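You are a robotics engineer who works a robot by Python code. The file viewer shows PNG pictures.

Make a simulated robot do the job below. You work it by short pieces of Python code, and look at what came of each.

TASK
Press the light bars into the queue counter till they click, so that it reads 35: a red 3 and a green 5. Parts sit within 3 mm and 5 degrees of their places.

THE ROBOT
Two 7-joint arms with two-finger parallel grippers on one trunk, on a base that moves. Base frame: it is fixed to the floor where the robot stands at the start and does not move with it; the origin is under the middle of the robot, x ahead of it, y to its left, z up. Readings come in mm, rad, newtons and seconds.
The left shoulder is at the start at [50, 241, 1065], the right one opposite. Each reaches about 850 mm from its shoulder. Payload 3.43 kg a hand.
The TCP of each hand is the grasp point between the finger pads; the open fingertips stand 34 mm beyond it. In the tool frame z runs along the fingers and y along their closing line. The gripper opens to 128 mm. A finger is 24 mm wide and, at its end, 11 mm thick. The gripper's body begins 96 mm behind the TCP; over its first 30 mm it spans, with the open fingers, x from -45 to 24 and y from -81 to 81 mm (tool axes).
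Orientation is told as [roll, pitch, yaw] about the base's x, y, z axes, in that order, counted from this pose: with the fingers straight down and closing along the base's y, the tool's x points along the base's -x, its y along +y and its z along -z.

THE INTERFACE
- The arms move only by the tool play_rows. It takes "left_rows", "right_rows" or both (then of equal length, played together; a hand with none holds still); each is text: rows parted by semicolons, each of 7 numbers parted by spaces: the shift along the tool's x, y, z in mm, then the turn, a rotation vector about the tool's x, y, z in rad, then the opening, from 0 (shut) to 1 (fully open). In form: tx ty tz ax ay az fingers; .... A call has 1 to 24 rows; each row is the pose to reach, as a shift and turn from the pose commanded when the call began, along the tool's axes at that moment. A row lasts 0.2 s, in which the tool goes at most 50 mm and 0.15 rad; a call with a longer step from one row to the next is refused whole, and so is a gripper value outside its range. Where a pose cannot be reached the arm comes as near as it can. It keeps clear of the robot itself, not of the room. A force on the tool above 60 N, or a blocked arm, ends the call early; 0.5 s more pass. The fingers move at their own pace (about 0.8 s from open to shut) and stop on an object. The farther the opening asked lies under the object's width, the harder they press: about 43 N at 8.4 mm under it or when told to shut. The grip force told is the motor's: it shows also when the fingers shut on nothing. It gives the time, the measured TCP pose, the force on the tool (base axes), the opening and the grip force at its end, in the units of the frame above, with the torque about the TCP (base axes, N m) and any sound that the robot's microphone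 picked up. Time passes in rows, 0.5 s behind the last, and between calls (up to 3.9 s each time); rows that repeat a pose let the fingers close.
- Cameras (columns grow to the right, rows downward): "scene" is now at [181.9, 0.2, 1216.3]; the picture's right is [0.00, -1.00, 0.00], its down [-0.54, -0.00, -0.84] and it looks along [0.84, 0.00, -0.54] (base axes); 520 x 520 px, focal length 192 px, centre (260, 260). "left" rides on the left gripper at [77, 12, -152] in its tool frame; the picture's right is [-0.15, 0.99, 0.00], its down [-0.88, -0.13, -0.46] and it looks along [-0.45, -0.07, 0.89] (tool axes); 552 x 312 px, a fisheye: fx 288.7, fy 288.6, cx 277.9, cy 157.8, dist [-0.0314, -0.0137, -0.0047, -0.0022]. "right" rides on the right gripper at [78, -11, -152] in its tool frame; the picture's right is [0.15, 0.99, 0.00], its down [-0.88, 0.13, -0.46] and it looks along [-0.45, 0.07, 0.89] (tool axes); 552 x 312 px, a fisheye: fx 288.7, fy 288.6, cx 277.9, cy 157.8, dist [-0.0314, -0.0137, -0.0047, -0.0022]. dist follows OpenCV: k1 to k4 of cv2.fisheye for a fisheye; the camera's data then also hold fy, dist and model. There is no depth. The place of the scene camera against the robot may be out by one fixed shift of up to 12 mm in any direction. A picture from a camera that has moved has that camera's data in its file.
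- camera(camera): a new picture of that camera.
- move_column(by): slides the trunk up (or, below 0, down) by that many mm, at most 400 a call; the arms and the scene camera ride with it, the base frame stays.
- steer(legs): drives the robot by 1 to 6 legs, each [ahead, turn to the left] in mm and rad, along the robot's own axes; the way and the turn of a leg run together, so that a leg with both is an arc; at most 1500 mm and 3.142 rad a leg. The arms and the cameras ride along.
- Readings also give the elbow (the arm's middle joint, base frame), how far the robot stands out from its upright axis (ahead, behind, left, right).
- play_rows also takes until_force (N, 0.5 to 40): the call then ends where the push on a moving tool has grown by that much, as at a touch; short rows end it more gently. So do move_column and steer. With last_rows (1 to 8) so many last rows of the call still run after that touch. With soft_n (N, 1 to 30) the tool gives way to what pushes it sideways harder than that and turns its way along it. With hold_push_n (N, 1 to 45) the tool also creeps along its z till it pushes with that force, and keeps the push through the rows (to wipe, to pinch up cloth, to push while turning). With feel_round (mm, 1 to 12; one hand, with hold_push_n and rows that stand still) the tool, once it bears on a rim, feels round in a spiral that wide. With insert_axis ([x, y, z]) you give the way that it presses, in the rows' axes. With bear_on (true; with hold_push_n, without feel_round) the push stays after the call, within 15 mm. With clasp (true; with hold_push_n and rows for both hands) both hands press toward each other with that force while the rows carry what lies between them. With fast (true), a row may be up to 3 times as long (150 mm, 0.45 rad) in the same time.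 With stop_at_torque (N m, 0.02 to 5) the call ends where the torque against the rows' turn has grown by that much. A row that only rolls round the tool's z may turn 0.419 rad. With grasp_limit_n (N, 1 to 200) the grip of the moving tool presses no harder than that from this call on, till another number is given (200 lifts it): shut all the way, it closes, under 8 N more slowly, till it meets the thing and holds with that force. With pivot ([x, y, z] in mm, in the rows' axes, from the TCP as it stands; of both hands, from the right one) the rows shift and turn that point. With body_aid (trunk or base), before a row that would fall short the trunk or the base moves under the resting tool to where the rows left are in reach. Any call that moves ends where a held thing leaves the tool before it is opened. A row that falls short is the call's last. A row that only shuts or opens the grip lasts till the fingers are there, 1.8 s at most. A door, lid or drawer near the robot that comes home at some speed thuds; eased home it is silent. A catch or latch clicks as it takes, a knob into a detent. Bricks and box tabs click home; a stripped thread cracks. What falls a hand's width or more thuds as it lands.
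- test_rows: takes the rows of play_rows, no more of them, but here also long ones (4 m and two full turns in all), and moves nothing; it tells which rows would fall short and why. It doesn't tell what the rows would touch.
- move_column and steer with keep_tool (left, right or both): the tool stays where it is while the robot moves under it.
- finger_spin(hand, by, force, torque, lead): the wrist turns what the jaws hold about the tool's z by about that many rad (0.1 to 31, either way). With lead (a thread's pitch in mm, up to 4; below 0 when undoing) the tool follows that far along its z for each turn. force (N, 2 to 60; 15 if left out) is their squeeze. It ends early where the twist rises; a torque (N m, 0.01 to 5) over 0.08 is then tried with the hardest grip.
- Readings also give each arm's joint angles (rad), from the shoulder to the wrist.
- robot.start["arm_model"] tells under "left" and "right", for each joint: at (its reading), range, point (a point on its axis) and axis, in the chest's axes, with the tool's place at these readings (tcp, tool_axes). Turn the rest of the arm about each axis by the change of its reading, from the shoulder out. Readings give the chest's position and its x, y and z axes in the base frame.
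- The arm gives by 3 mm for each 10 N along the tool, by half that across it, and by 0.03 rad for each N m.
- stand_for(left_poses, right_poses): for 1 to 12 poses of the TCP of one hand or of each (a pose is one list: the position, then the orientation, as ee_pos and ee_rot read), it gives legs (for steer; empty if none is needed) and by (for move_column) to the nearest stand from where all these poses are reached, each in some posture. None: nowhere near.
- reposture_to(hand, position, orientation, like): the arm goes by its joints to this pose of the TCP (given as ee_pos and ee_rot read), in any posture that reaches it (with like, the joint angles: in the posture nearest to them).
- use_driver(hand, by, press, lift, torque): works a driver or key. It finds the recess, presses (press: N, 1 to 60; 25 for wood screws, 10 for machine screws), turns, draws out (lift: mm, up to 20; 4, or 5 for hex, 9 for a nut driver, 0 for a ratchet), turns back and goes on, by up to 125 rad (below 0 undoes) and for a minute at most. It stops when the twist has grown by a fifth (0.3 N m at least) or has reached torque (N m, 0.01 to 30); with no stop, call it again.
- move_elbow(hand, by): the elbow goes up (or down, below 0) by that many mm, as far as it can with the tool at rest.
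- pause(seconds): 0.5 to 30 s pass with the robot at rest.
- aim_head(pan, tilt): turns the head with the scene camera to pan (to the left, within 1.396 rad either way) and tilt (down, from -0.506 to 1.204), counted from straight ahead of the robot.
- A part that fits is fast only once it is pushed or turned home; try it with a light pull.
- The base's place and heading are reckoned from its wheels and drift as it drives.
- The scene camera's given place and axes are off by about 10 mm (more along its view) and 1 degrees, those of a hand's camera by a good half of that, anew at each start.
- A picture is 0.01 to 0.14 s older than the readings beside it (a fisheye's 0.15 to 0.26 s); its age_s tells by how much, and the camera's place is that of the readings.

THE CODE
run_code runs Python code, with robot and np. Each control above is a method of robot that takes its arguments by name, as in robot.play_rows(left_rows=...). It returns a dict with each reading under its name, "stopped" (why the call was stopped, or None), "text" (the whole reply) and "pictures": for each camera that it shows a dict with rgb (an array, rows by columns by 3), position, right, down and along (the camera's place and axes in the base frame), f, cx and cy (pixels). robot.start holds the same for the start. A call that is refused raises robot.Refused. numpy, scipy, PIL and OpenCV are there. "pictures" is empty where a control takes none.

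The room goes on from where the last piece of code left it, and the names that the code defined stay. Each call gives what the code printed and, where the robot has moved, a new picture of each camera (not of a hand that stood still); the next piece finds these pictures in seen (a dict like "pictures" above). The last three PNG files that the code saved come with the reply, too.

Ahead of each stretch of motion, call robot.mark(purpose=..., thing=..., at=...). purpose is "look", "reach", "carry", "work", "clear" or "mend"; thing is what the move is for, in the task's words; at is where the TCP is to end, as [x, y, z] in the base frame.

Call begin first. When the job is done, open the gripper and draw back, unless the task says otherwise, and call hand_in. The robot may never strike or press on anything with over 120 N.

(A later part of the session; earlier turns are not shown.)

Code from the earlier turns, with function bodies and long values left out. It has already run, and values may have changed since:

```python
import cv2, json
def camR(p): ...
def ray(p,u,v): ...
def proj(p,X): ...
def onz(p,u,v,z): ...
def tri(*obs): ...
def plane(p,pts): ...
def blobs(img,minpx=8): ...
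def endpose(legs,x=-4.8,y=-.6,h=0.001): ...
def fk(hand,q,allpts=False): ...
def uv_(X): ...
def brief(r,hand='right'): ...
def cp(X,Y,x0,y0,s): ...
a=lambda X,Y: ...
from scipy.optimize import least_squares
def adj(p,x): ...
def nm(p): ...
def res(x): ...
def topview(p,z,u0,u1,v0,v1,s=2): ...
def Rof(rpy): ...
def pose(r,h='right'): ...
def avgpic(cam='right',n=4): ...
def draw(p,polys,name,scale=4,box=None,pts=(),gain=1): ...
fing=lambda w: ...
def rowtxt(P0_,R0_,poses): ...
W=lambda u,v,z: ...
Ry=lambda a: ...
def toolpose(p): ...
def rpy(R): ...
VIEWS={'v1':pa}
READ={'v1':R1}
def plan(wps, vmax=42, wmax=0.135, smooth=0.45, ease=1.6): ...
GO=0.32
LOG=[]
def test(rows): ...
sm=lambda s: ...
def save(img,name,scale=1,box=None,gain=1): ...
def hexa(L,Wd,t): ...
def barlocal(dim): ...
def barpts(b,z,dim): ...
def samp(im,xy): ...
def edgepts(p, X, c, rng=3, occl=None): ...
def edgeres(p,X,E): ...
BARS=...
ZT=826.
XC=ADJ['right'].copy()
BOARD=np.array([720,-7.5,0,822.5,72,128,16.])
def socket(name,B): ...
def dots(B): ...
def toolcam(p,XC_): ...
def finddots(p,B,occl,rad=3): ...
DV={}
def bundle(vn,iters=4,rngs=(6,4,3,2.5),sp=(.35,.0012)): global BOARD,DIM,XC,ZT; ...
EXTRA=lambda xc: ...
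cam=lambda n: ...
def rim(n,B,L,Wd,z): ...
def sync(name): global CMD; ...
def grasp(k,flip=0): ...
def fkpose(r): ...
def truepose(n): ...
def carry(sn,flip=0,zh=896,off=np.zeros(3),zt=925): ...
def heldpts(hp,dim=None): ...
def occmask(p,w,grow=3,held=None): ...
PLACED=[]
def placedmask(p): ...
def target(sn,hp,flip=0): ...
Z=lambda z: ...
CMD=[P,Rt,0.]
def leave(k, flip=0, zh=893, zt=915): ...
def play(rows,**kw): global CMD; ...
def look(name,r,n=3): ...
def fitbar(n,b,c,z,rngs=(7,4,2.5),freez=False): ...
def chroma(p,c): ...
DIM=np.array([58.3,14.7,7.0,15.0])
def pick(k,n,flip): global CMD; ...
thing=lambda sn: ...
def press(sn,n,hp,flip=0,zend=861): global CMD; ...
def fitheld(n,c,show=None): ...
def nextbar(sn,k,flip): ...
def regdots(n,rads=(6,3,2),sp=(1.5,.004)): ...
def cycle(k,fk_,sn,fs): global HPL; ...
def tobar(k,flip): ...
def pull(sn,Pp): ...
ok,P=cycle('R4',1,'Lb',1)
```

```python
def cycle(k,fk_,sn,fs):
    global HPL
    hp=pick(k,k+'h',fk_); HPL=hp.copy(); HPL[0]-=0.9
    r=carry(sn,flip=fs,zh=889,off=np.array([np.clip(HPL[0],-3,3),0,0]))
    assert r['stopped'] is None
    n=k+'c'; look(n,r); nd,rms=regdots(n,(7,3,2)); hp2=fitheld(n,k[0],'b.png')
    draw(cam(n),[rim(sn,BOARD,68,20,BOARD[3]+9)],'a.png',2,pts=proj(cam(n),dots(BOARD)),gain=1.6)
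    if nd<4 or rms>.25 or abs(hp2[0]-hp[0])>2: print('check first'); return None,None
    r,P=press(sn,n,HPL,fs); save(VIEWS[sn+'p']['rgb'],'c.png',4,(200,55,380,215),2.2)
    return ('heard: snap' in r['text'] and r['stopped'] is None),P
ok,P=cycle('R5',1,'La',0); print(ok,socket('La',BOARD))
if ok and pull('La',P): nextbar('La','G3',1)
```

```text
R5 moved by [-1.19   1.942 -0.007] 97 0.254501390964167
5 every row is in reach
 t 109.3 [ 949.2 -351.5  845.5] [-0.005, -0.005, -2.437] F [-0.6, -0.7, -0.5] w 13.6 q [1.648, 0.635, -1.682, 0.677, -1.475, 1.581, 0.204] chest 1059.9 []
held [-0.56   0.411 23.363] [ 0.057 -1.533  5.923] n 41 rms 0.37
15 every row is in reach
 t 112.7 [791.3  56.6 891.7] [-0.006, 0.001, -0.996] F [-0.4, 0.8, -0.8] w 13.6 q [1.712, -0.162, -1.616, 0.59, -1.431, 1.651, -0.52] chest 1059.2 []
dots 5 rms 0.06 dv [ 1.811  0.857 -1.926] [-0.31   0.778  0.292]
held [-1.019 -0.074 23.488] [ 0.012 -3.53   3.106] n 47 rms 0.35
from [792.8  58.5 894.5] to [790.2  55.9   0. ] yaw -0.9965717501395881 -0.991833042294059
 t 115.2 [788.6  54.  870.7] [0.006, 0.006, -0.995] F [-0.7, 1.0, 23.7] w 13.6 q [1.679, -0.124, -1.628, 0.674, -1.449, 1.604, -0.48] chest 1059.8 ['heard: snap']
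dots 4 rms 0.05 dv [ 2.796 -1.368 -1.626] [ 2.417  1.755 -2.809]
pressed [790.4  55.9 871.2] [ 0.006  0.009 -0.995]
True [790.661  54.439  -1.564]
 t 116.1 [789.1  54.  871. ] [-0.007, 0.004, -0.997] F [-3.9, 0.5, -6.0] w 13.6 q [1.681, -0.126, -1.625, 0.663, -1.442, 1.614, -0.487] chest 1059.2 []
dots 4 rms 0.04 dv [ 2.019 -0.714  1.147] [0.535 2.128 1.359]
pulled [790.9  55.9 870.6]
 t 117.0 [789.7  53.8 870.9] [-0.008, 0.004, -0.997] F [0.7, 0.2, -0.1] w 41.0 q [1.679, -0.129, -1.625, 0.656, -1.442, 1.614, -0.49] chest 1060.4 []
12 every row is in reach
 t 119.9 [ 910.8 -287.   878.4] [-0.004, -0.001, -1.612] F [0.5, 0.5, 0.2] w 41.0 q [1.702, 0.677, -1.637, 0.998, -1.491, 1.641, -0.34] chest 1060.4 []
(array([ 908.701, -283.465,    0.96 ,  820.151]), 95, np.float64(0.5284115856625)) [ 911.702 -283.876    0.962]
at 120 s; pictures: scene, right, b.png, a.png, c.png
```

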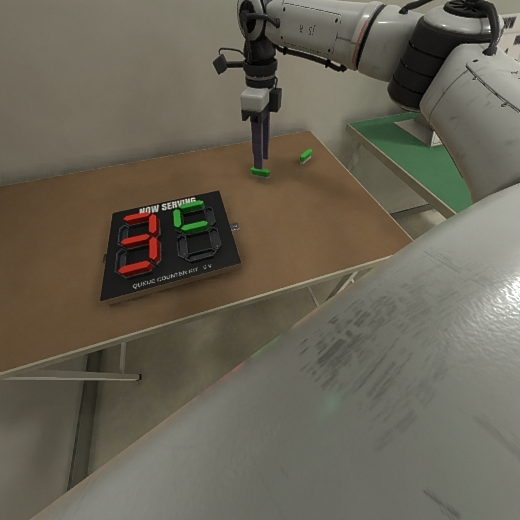

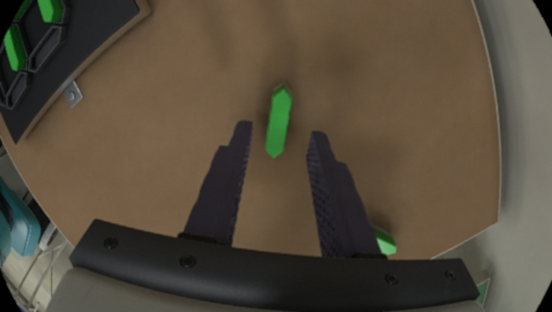

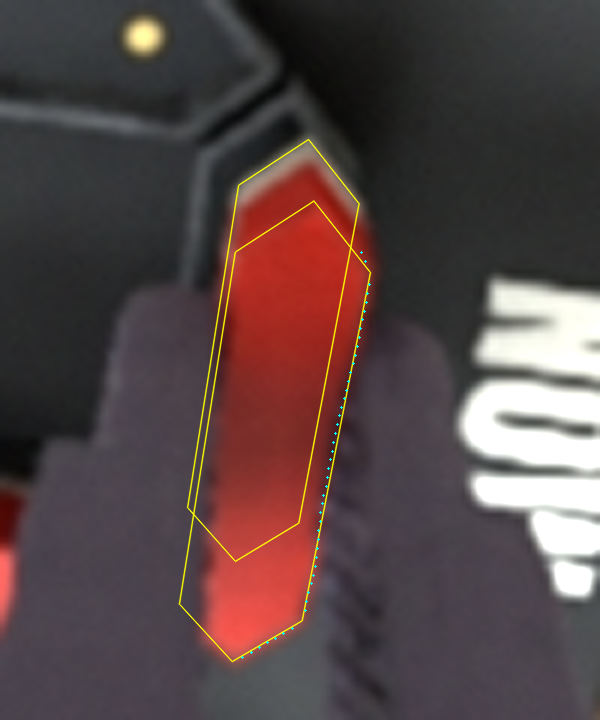

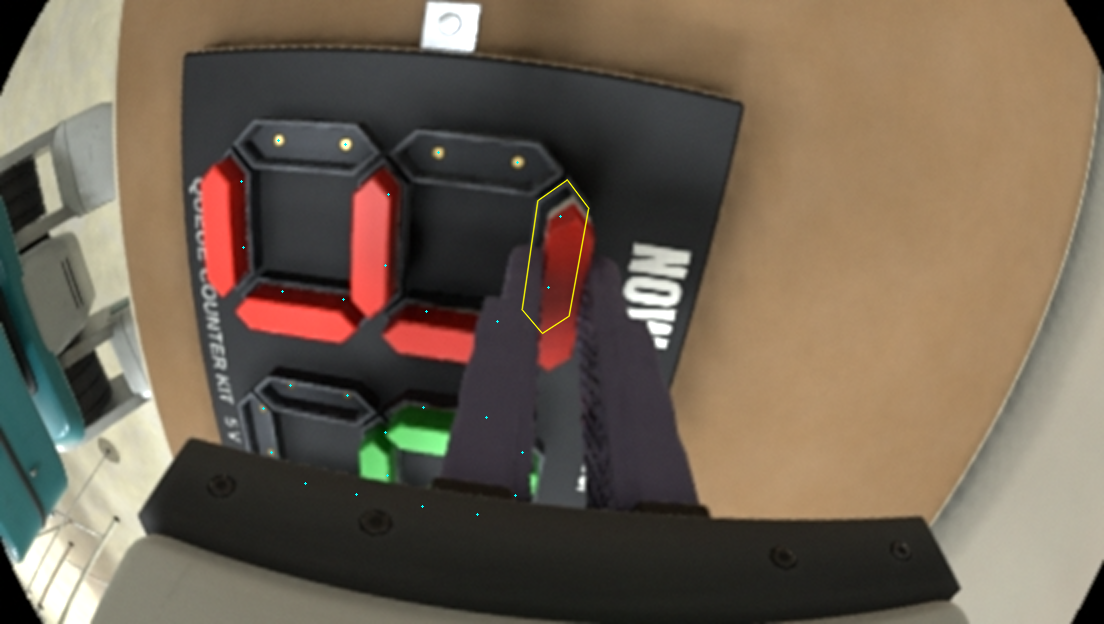

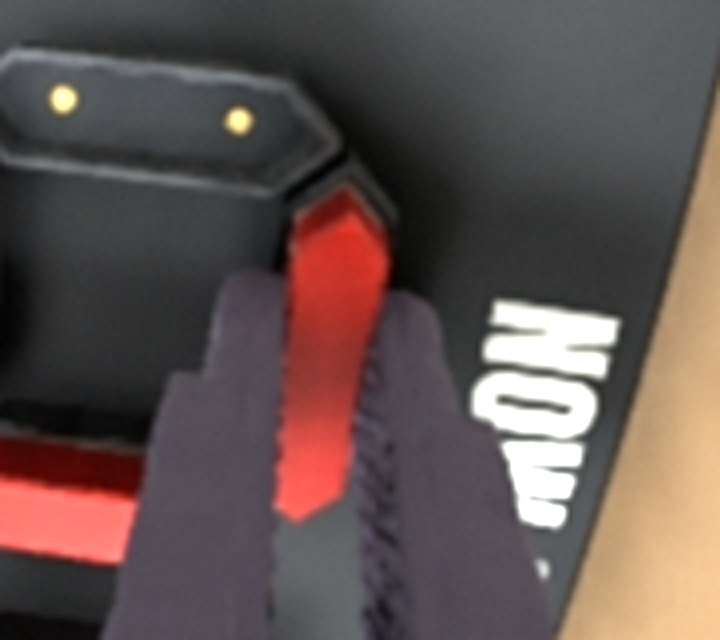

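```python
ok,P=cycle('G3',1,'Rd',0); print(ok,socket('Rd',BOARD))
if ok and pull('Rd',P): nextbar('Rd','G4',0)
```

```text
G3 moved by [-3.001  0.41  -0.002] 95 0.5284115856625
5 every row is in reach
 t 121.6 [ 909.3 -284.6  846.3] [-0.005, 0.0, -1.614] F [0.7, 0.1, 0.9] w 13.7 q [1.648, 0.682, -1.644, 1.021, -1.504, 1.581, -0.321] chest 1060.4 []
held [ 1.743 -0.221 23.442] [ 0.017 -6.394  3.704] n 61 rms 0.27
12 every row is in reach
 t 124.5 [648.  -72.7 892.1] [-0.004, 0.004, -0.994] F [1.2, -0.3, -0.8] w 13.7 q [1.761, 0.438, -1.573, 1.833, -1.382, 1.597, 0.119] chest 1060.2 []
dots 3 rms 0.03 dv [ 0.595 -0.945 -1.86 ] [0.837 1.989 0.444]
held [ 2.136  0.171 23.259] [ 0.006 -5.925  4.466] n 43 rms 0.37
check first
None [647.015 -73.009  -1.564]
at 124 s; pictures: scene, right, b.png, a.png
```

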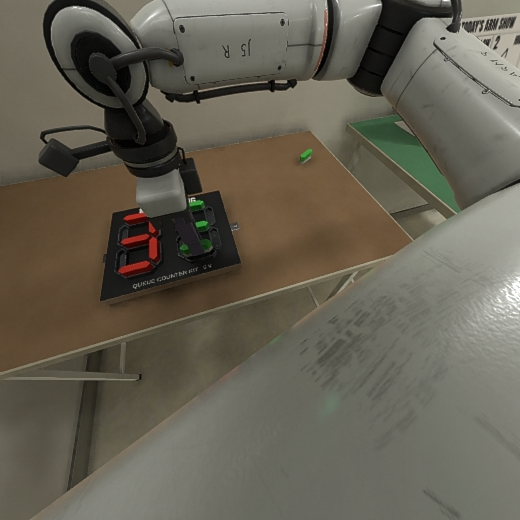

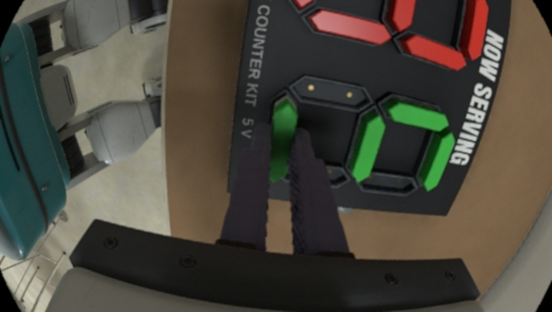

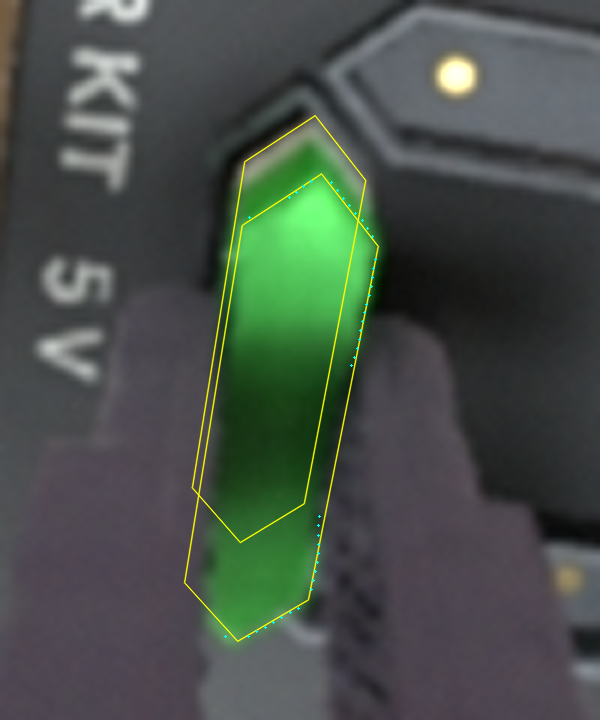

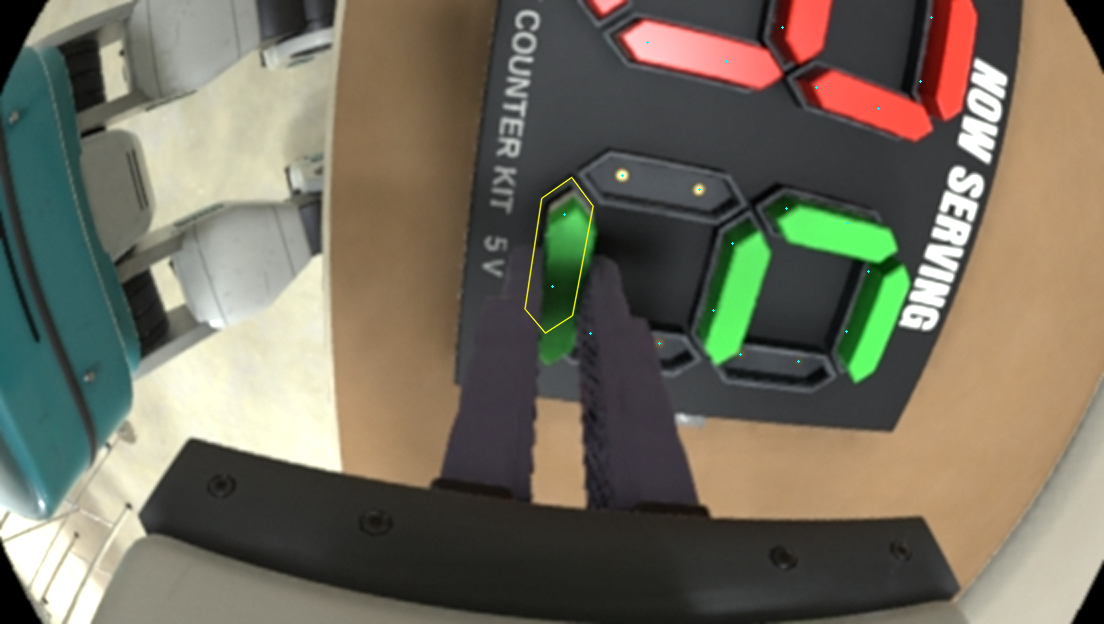

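```python
r,P=press('Rd','G3c',HPL,0); save(VIEWS['Rdp']['rgb'],'c.png',4,(200,55,380,215),2.2)
ok='heard: snap' in r['text'] and r['stopped'] is None
if ok and pull('Rd',P): nextbar('Rd','G4',0)
```

```text
from [647.9 -71.  892. ] to [647.2 -73.8   0. ] yaw -0.9927981948722518 -0.9929426710188716
 t 126.9 [646.9 -75.6 870.5] [0.0, 0.005, -0.996] F [-1.5, -1.7, 23.1] w 13.7 q [1.724, 0.449, -1.597, 1.855, -1.424, 1.566, 0.127] chest 1060.7 ['heard: snap']
dots 3 rms 0.05 dv [ 1.849 -0.602 -0.011] [ 2.074  1.482 -0.764]
pressed [646.9 -74.1 870.4] [ 0.001  0.007 -0.992]
 t 127.7 [647.1 -75.6 871. ] [-0.007, 0.008, -0.993] F [-3.3, 2.9, -8.0] w 13.7 q [1.744, 0.45, -1.609, 1.857, -1.405, 1.557, 0.122] chest 1060.0 []
dots 3 rms 0.03 dv [ 1.572 -1.052  0.588] [ 2.261  0.475 -0.024]
pulled [647.1 -74.1 870.9]
 t 128.9 [646.  -75.8 872.2] [-0.005, 0.007, -0.994] F [1.5, 0.5, 0.3] w 40.6 q [1.742, 0.45, -1.607, 1.855, -1.407, 1.555, 0.122] chest 1058.7 []
15 every row is in reach
 t 132.4 [ 947.6 -456.6  878.3] [-0.004, 0.005, -0.433] F [0.1, -1.2, -1.2] w 40.6 q [1.679, 0.74, -1.578, 0.529, -1.585, 1.679, -2.051] chest 1058.8 []
(array([ 949.984, -450.312,   -1.007,  820.152]), 95, np.float64(0.3820340670335887)) [ 948.672 -451.643   -1.   ]
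at 132 s; pictures: scene, right, c.png
```

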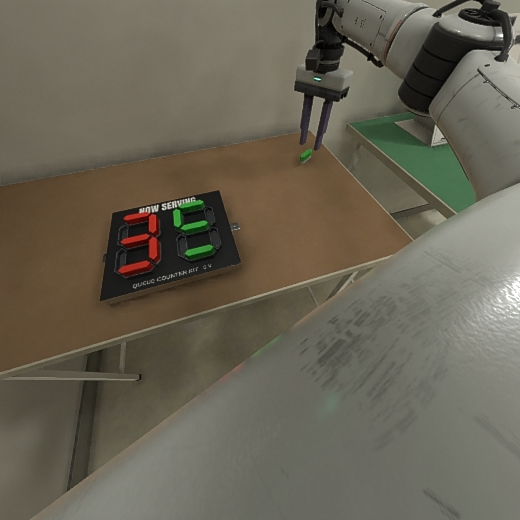

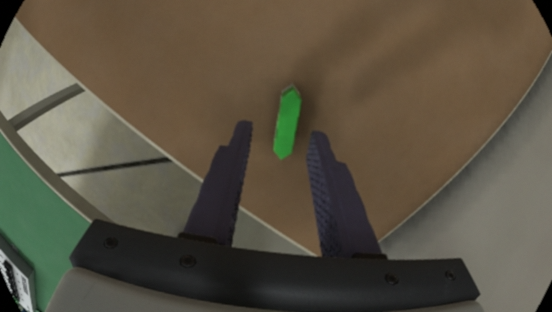

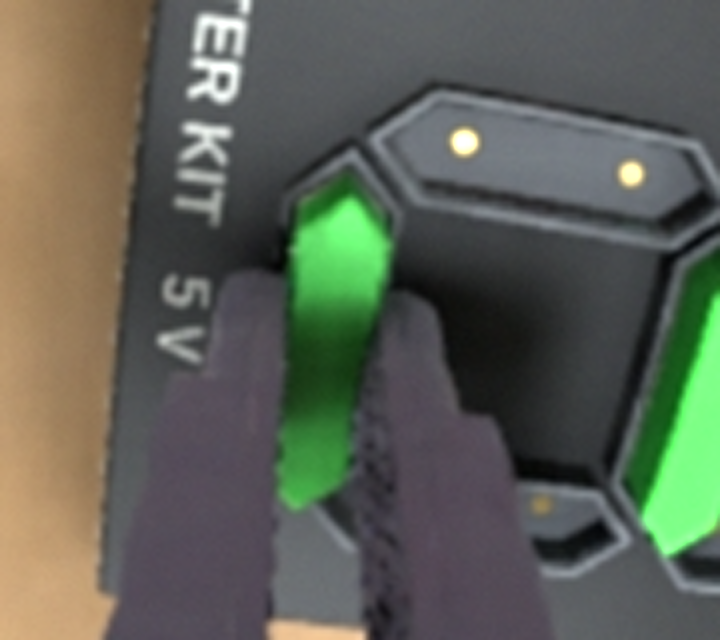

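```python
ok,P=cycle('G4',0,'Rc',0); print(ok,socket('Rc',BOARD))
```

```text
G4 moved by [ 1.312  1.331 -0.007] 95 0.3820340670335887
5 every row is in reach
 t 134.1 [ 949.8 -451.   845.6] [-0.004, 0.002, -0.442] F [-0.4, -0.1, -0.8] w 13.7 q [1.614, 0.737, -1.573, 0.541, -1.576, 1.618, -2.026] chest 1058.8 []
held [ 1.32  -0.699 23.541] [-0.064 -8.415 -0.261] n 61 rms 0.29
15 every row is in reach
 t 137.6 [ 684.8 -108.7  890.9] [0.001, 0.001, 0.566] F [0.1, -0.3, -0.3] w 13.7 q [1.726, 0.553, -1.539, 1.808, -1.414, 1.648, -1.576] chest 1057.7 []
dots 2 rms 0.04 dv [ 0.502 -0.252 -0.498] [ 0.136  1.271 -0.465]
held [ 1.436  0.194 23.304] [ 0.013 -6.419  1.382] n 33 rms 0.56
check first
None [ 683.401 -108.889    0.007]
at 138 s; pictures: scene, right, b.png, a.png
```

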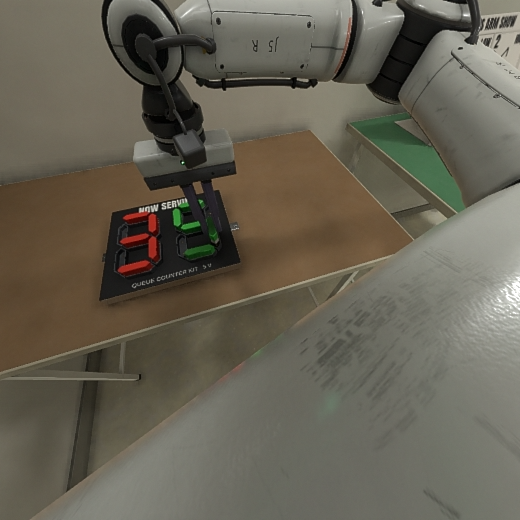

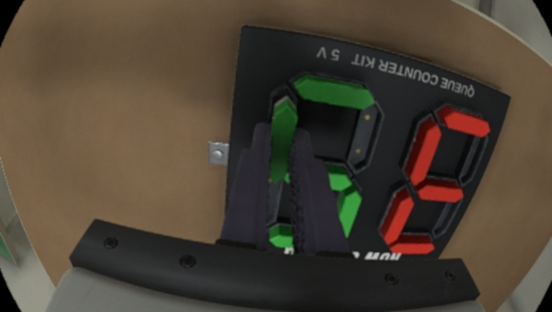

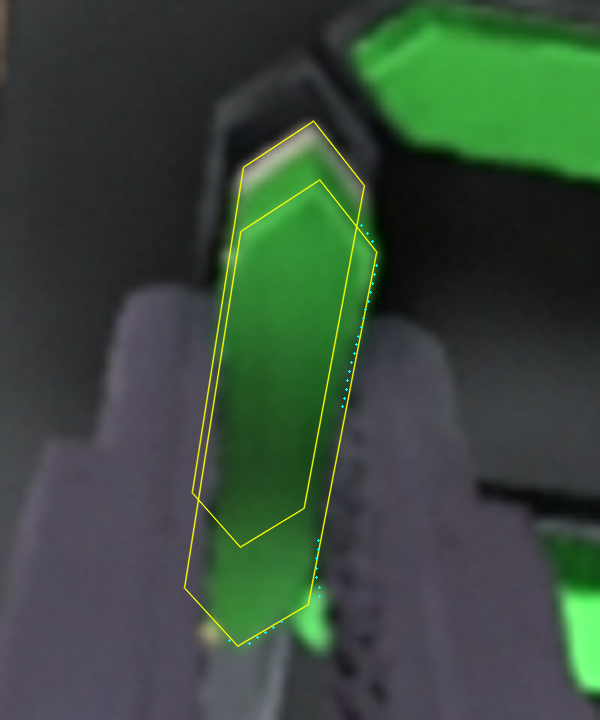

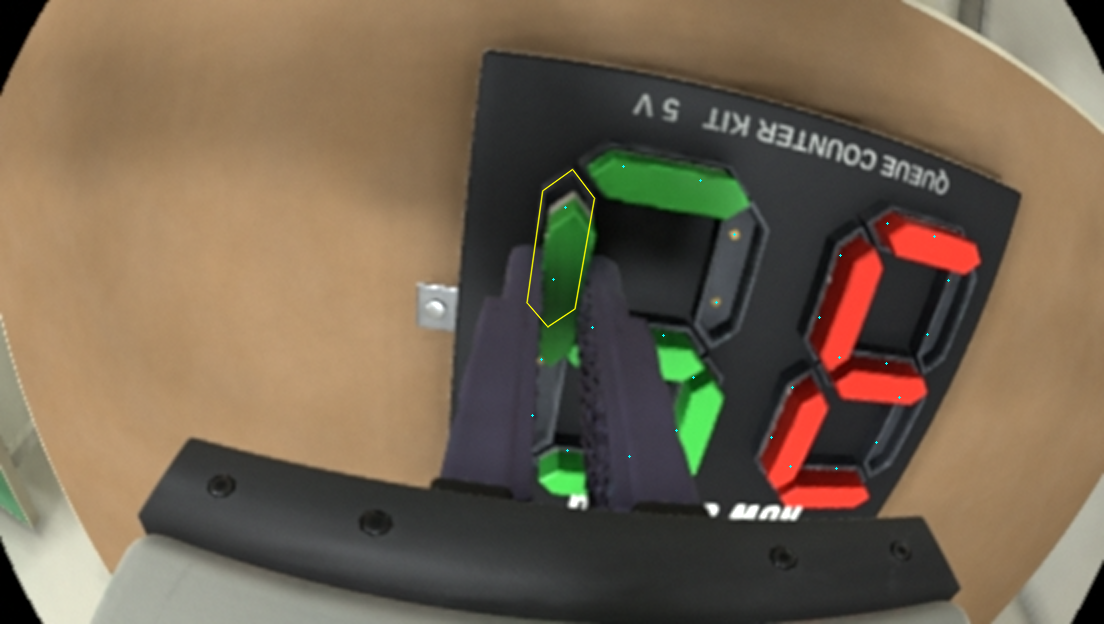

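```python
ZB=BOARD[3]-0.6
def textobs(n,ref='v5'):
    out=[]; s=3; oc=occmask(VIEWS[n],READ[n]['right_width'],4)|placedmask(cam(n))
    for (u,v,hu,hv) in ((618,-80,8,12),(618,-50,8,12),(618,-15,8,12),(617,25,8,12),(617,58,8,12),(607,-147,9,9),(606,130,9,9)):
        q=proj(cam(n),W(u,v,ZB))
        if not(15<q[0]<537 and 15<q[1]<297) or oc[int(q[1]),int(q[0])]: continue
        T_=topview(cam(ref),ZB,u-hu,u+hu,v-hv,v+hv,s).mean(2); I_=topview(cam(n),ZB,u-hu-5,u+hu+5,v-hv-5,v+hv+5,s).mean(2)
        m=cv2.matchTemplate(I_.astype(np.float32),T_.astype(np.float32),cv2.TM_CCOEFF_NORMED); i,j=np.unravel_index(m.argmax(),m.shape)
        if m.max()<.8: continue
        du,dv=-(i-15)/s,-(j-15)/s; print((u,v),round(float(m.max()),2),round(du,2),round(dv,2))
        out.append((W(u,v,ZB),proj(cam(n),W(u+du,v+dv,ZB))))
    return out
def regall(n):
    o=textobs(n); d=finddots(cam(n),BOARD,occmask(VIEWS[n],READ[n]['right_width'],4)|placedmask(cam(n)),2); DD=dots(BOARD)
    X=np.array([a for a,b in o]+[DD[int(i[0])] for i in d]); Q=np.array([b for a,b in o]+[i[1:] for i in d])
    s=least_squares(lambda x:np.r_[((proj(adj(VIEWS[n],XC+x),X)-Q)/.2).ravel(),x[:3]/2,x[3:]/.004],DV[n],x_scale='jac',loss='soft_l1'); DV[n]=s.x
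    print(len(X),.2*np.sqrt(np.mean(s.fun[:-6]**2)),s.x[:3],s.x[3:]*1000)
print(uv_(truepose('G4c')[0])); regall('G4c'); print(uv_(truepose('G4c')[0]),HPL)
draw(cam('G4c'),[rim('Rc',BOARD,68,20,BOARD[3]+9)],'a.png',6,(220,55,400,215),gain=2.6)
```

```text
[ 684.4 -108.5  891.5]
(618, -80) 0.98 0.0 -0.67
(618, -50) 0.99 0.0 -0.67
(618, -15) 0.98 0.0 -0.67
(617, 25) 0.97 0.33 -0.67
(617, 58) 0.92 0.33 -0.67
(607, -147) 0.98 0.0 -1.0
(606, 130) 0.98 1.0 -1.0
9 0.3142968813366285 [ 0.559 -0.187  0.063] [ 0.784  4.52  -0.793]
[ 684.6 -107.9  890.9] [ 0.42  -0.699 23.541 -0.    -0.008 -0.   ]
at 138 s; pictures: a.png
```

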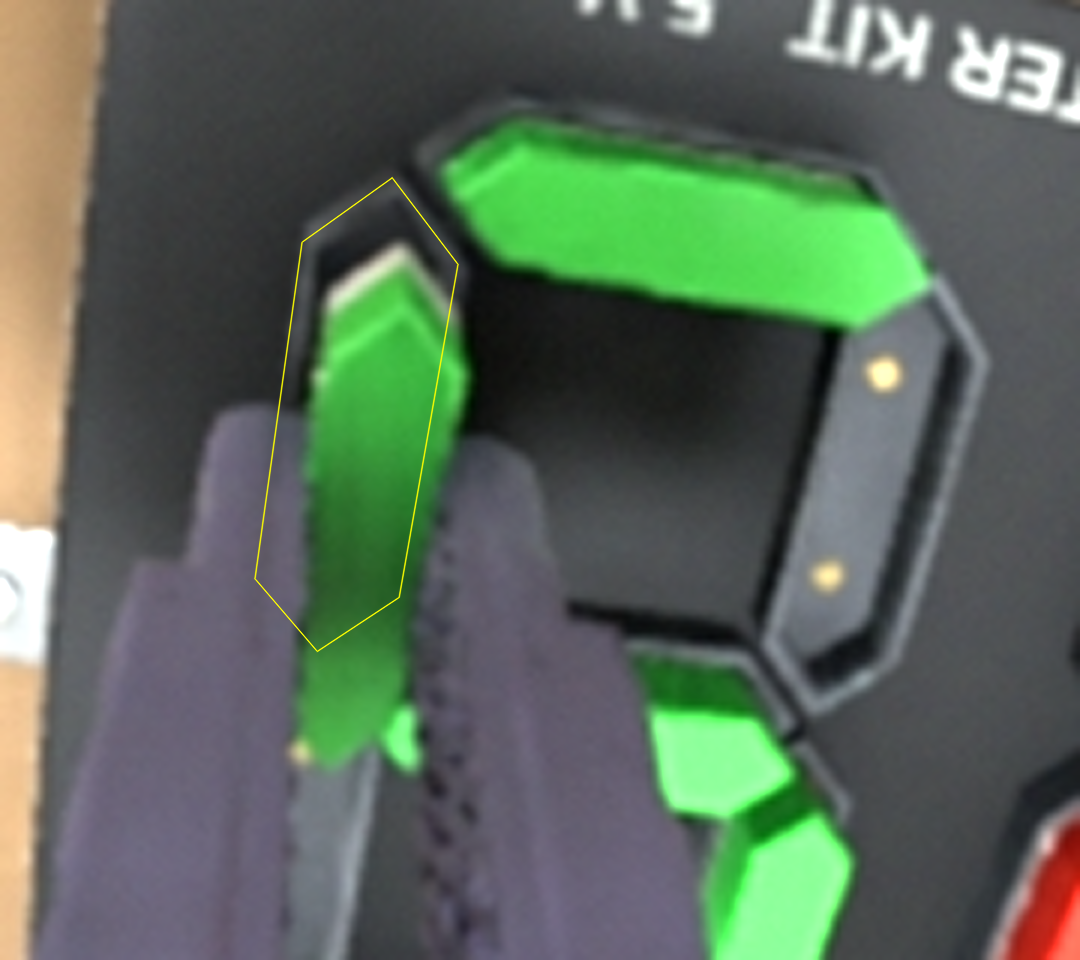

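```python
ZB=BOARD[3]-1.8; DV['G4c']=np.zeros(6); regdots('G4c'); regall('G4c'); print(uv_(truepose('G4c')[0]))
HPL[1]=0; HPL[5]=.003
r,P=press('Rc','G4c',HPL,0); save(VIEWS['Rcp']['rgb'],'c.png',4,(200,55,380,215),2.2)
ok='heard: snap' in r['text'] and r['stopped'] is None
if ok:
    regall('Rcp'); Pp=truepose('Rcp')[0]; print(uv_(Pp))
    F=r['right_ft_force'][2]; Pc=CMD[0].copy(); up=(F+5)/2.0
    r=play([(Pc+Z(up*f),CMD[1],0.) for f in (.4,.8,1)]); look('Rcu',r); regdots('Rcu'); regall('Rcu'); P=truepose('Rcu')[0]; print(uv_(P))
    if r['right_ft_force'][2]<-2.5 and P[2]-Pp[2]<1:
        PLACED.append('Rc'); END=W(640,-280,985)
        robot.mark(purpose='clear',thing='green light bar',at=END.tolist())
        r=play([(CMD[0],CMD[1],GO)]); look('Rco',r,2)
        A=CMD[0].copy(); A[2]=925
        rows=plan([tuple(CMD),(A,CMD[1],GO),(END,CMD[1],1.)],vmax=35)
        if test(rows): r=play(rows); look('end',r)
```

```text
dots 2 rms 0.04 dv [ 0.502 -0.252 -0.498] [ 0.136  1.271 -0.465]
(618, -80) 0.98 0.0 0.0
(618, -50) 0.99 0.0 0.0
(618, -15) 0.98 0.0 0.0
(617, 25) 0.97 0.33 0.0
(617, 58) 0.92 0.33 0.0
(607, -147) 0.98 0.0 -0.67
(606, 130) 0.98 1.0 -0.33
9 0.23489975734892019 [ 0.079 -0.441 -0.145] [-0.426  4.012 -1.482]
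[ 684.5 -108.5  891.1]
from [ 684.5 -108.5  891.1] to [ 683.8 -108.9    0. ] yaw 0.5691155225488189 0.5775015375097099
 t 140.0 [ 684.  -108.3  871.3] [0.003, -0.002, 0.577] F [-1.8, -3.4, 22.2] w 13.7 q [1.689, 0.557, -1.559, 1.824, -1.456, 1.614, -1.58] chest 1056.9 ['heard: snap']
dots 2 rms 0.03 dv [-0.497  0.107 -0.2  ] [-0.496 -0.58  -0.224]
pressed [ 683.3 -109.3  871.1] [ 0.004 -0.     0.576]
(618, -80) 0.98 -0.33 -0.33
(618, -50) 0.99 -0.33 0.0
(618, -15) 0.98 0.0 0.0
(617, 25) 0.98 0.0 0.33
(617, 58) 0.91 0.0 0.33
(607, -147) 0.98 -0.33 -1.0
(606, 130) 0.99 0.67 -0.33
9 0.2303582727487477 [-0.578 -0.181  1.209] [-1.193  2.52  -0.997]
[ 683.7 -108.8  869.8]
 t 141.0 [ 684.2 -108.3  871.8] [0.002, 0.004, 0.579] F [-2.6, -0.1, -6.7] w 13.7 q [1.691, 0.555, -1.555, 1.822, -1.447, 1.62, -1.58] chest 1059.0 []
dots 2 rms 0.03 dv [-1.167 -0.289  0.061] [ 0.508 -1.875  0.21 ]
(618, -80) 0.98 -0.33 -0.33
(618, -50) 0.98 -0.33 -0.33
(618, -15) 0.98 0.0 0.0
(617, 25) 0.97 -0.33 0.0
(617, 58) 0.91 0.0 0.33
(607, -147) 0.98 0.0 -1.33
(606, 130) 0.98 0.33 -0.33
9 0.29430636157899753 [-1.055 -0.622  1.297] [-0.12   0.131  0.901]
[ 683.9 -108.7  870.4]
 t 142.2 [ 683.4 -109.6  872.6] [0.003, 0.004, 0.577] F [0.2, -0.7, 0.7] w 40.7 q [1.691, 0.557, -1.555, 1.822, -1.45, 1.62, -1.578] chest 1059.2 []
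9 every row is in reach
 t 144.5 [ 640.  -279.6  985.7] [0.002, -0.002, 0.579] F [-0.4, 1.0, -0.1] w 128.1 q [1.902, 1.082, -1.353, 2.135, -1.147, 1.902, -1.707] chest 1059.2 []
at 144 s; pictures: scene, right, c.png
```

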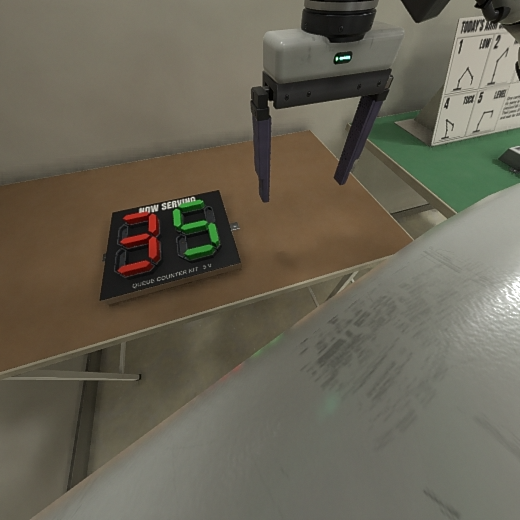

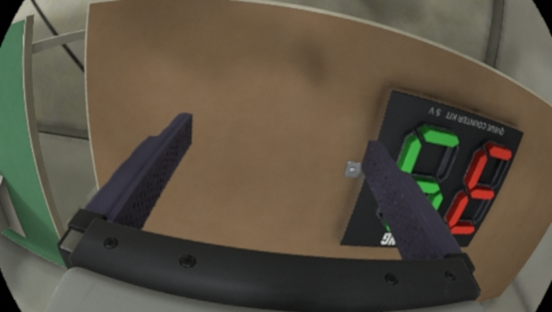

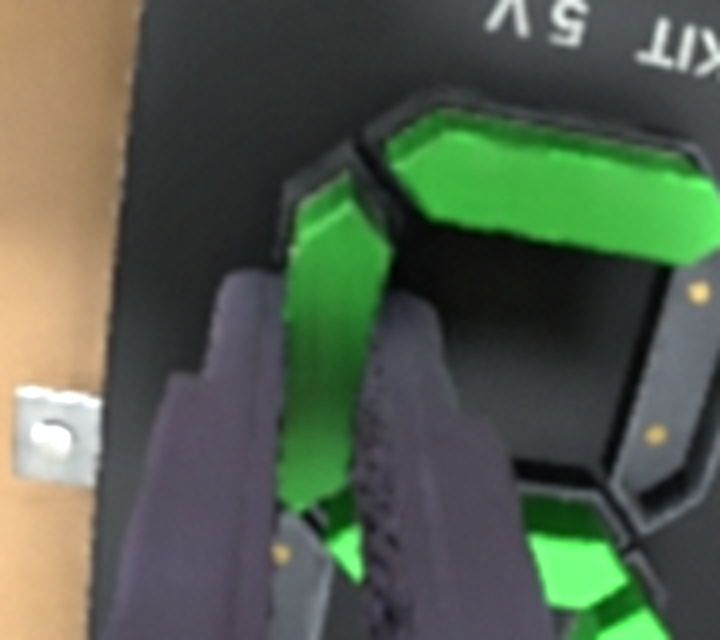

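```python
regall('end'); regdots('Rco'); regall('Rco')
for sn in PLACED:
    s=socket(sn,BOARD); c='R' if sn[0]=='L' else 'G'; o=[]
    for n in ('end','Rco'):
        f=fitbar(n,s,c,846.,rngs=(3,2.5))
        if f and f[1]>25: o.append((n,(f[0][:2]-s[:2]).round(1).tolist(),round(float(np.degrees(f[0][2]-s[2])),1),f[1]))
    if not o:
        f=fitbar('G3c',s,c,846.,rngs=(3,2.5)); o.append(('G3c',(f[0][:2]-s[:2]).round(1).tolist(),round(float(np.degrees(f[0][2]-s[2])),1),f[1]))
    print(sn,o)
sp_=avgpic('scene'); save(sp_['rgb'],'a.png',6,(85,175,260,315),1.5)
draw(cam('end'),[barpts(socket(sn,BOARD),846,DIM)[:6] for sn in PLACED],'b.png',5,(335,80,535,260),gain=1.7)
print(sum('heard: snap' in r['text'] for r in LOG),[l for r in LOG for l in r['text'].split('\n') if 'heard' in l and l!='heard: snap'])
```

```text
(618, -80) 0.91 0.67 -0.33
(618, -50) 0.86 0.67 -0.33
(618, -15) 0.81 0.67 -0.33
(617, 25) 0.84 0.33 -0.33
(607, -147) 0.94 0.33 -1.33
(606, 130) 0.96 1.33 -1.67
6 0.20741095444094 [ 0.835 -0.245  1.463] [ 0.418  2.118 -1.172]
dots 4 rms 0.04 dv [-1.027 -0.157  0.732] [ 0.937 -1.359  0.244]
(618, -80) 0.98 0.0 0.0
(618, -50) 0.99 0.0 -0.33
(618, -15) 0.98 0.0 -0.33
(617, 25) 0.98 0.0 -0.33
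(617, 58) 0.92 0.0 -0.33
(607, -147) 0.98 0.0 -1.0
(606, 130) 0.98 0.67 -1.67
11 0.32507405006707835 [-1.502 -0.138  0.793] [1.055 1.142 1.227]
Lc [('end', [0.2, 1.0], -0.4, 47), ('Rco', [0.1, 0.2], -0.6, 96)]
Ra [('G3c', [0.0, 0.1], -1.1, 63)]
Ld [('end', [0.5, 0.6], -1.8, 32), ('Rco', [0.3, -0.5], -1.0, 72)]
Rg [('G3c', [0.0, 0.3], -1.2, 64)]
Lg [('end', [0.4, 1.4], -1.5, 28), ('Rco', [0.2, 0.8], 0.5, 61)]
Rf [('G3c', [1.2, -0.7], -0.6, 77)]
Lb [('end', [-0.8, 2.3], 1.4, 27), ('Rco', [-0.8, 1.0], 0.1, 50)]
La [('G3c', [0.6, -0.8], -0.5, 72)]
Rd [('end', [0.9, 0.4], -1.4, 49), ('Rco', [-0.1, -0.9], -0.3, 117)]
Rc [('end', [-0.3, 0.8], 0.3, 31), ('Rco', [0.6, 0.1], 0.5, 111)]
10 []
at 144 s; pictures: a.png, b.png
```

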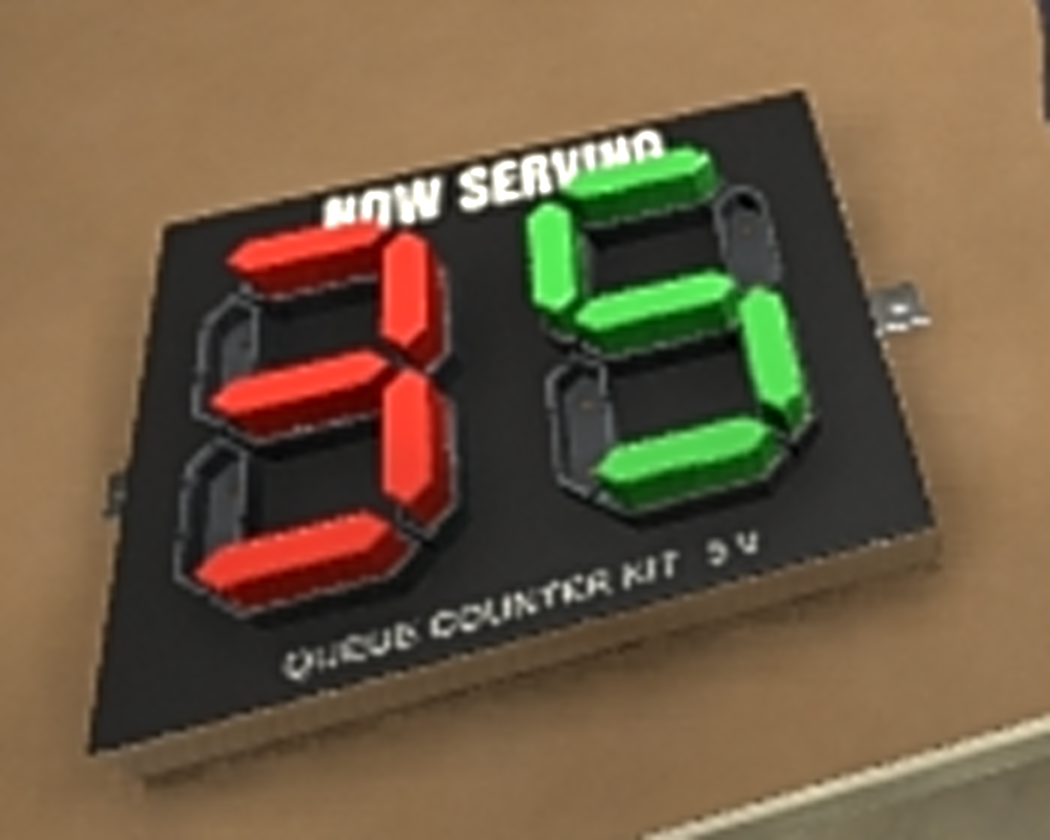

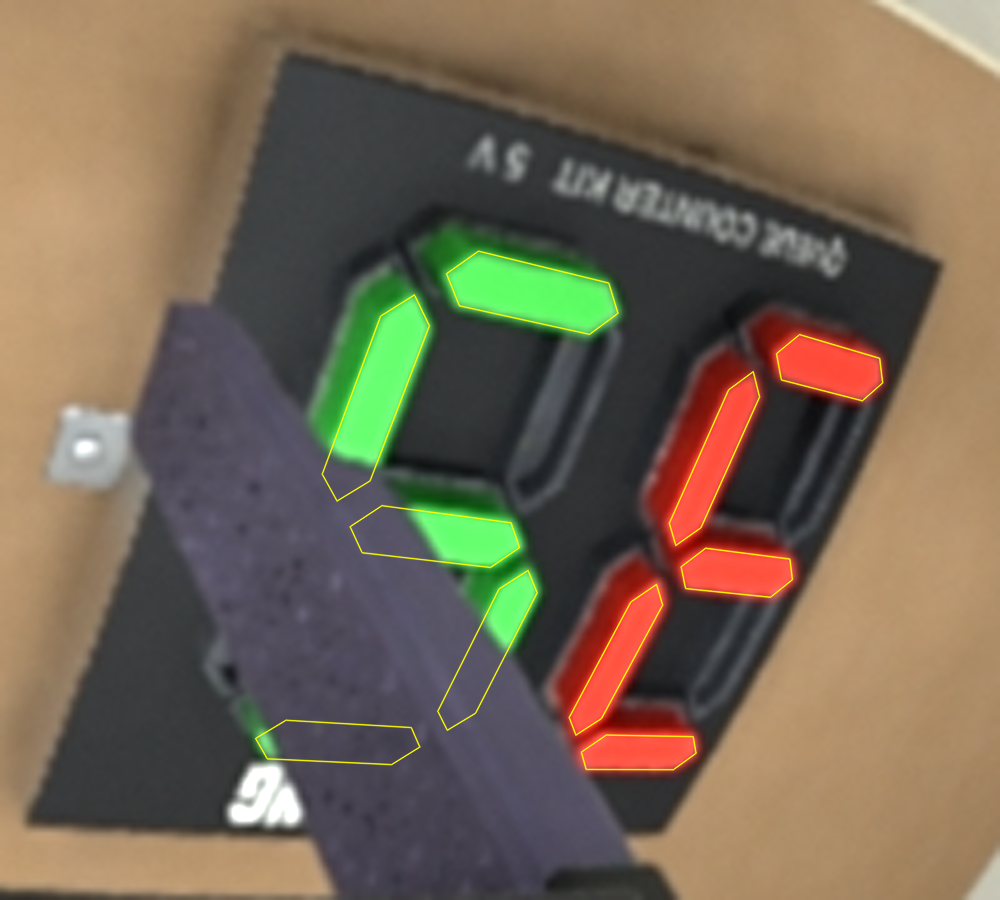

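Request:
hand_in()

```text
Handed in.
```

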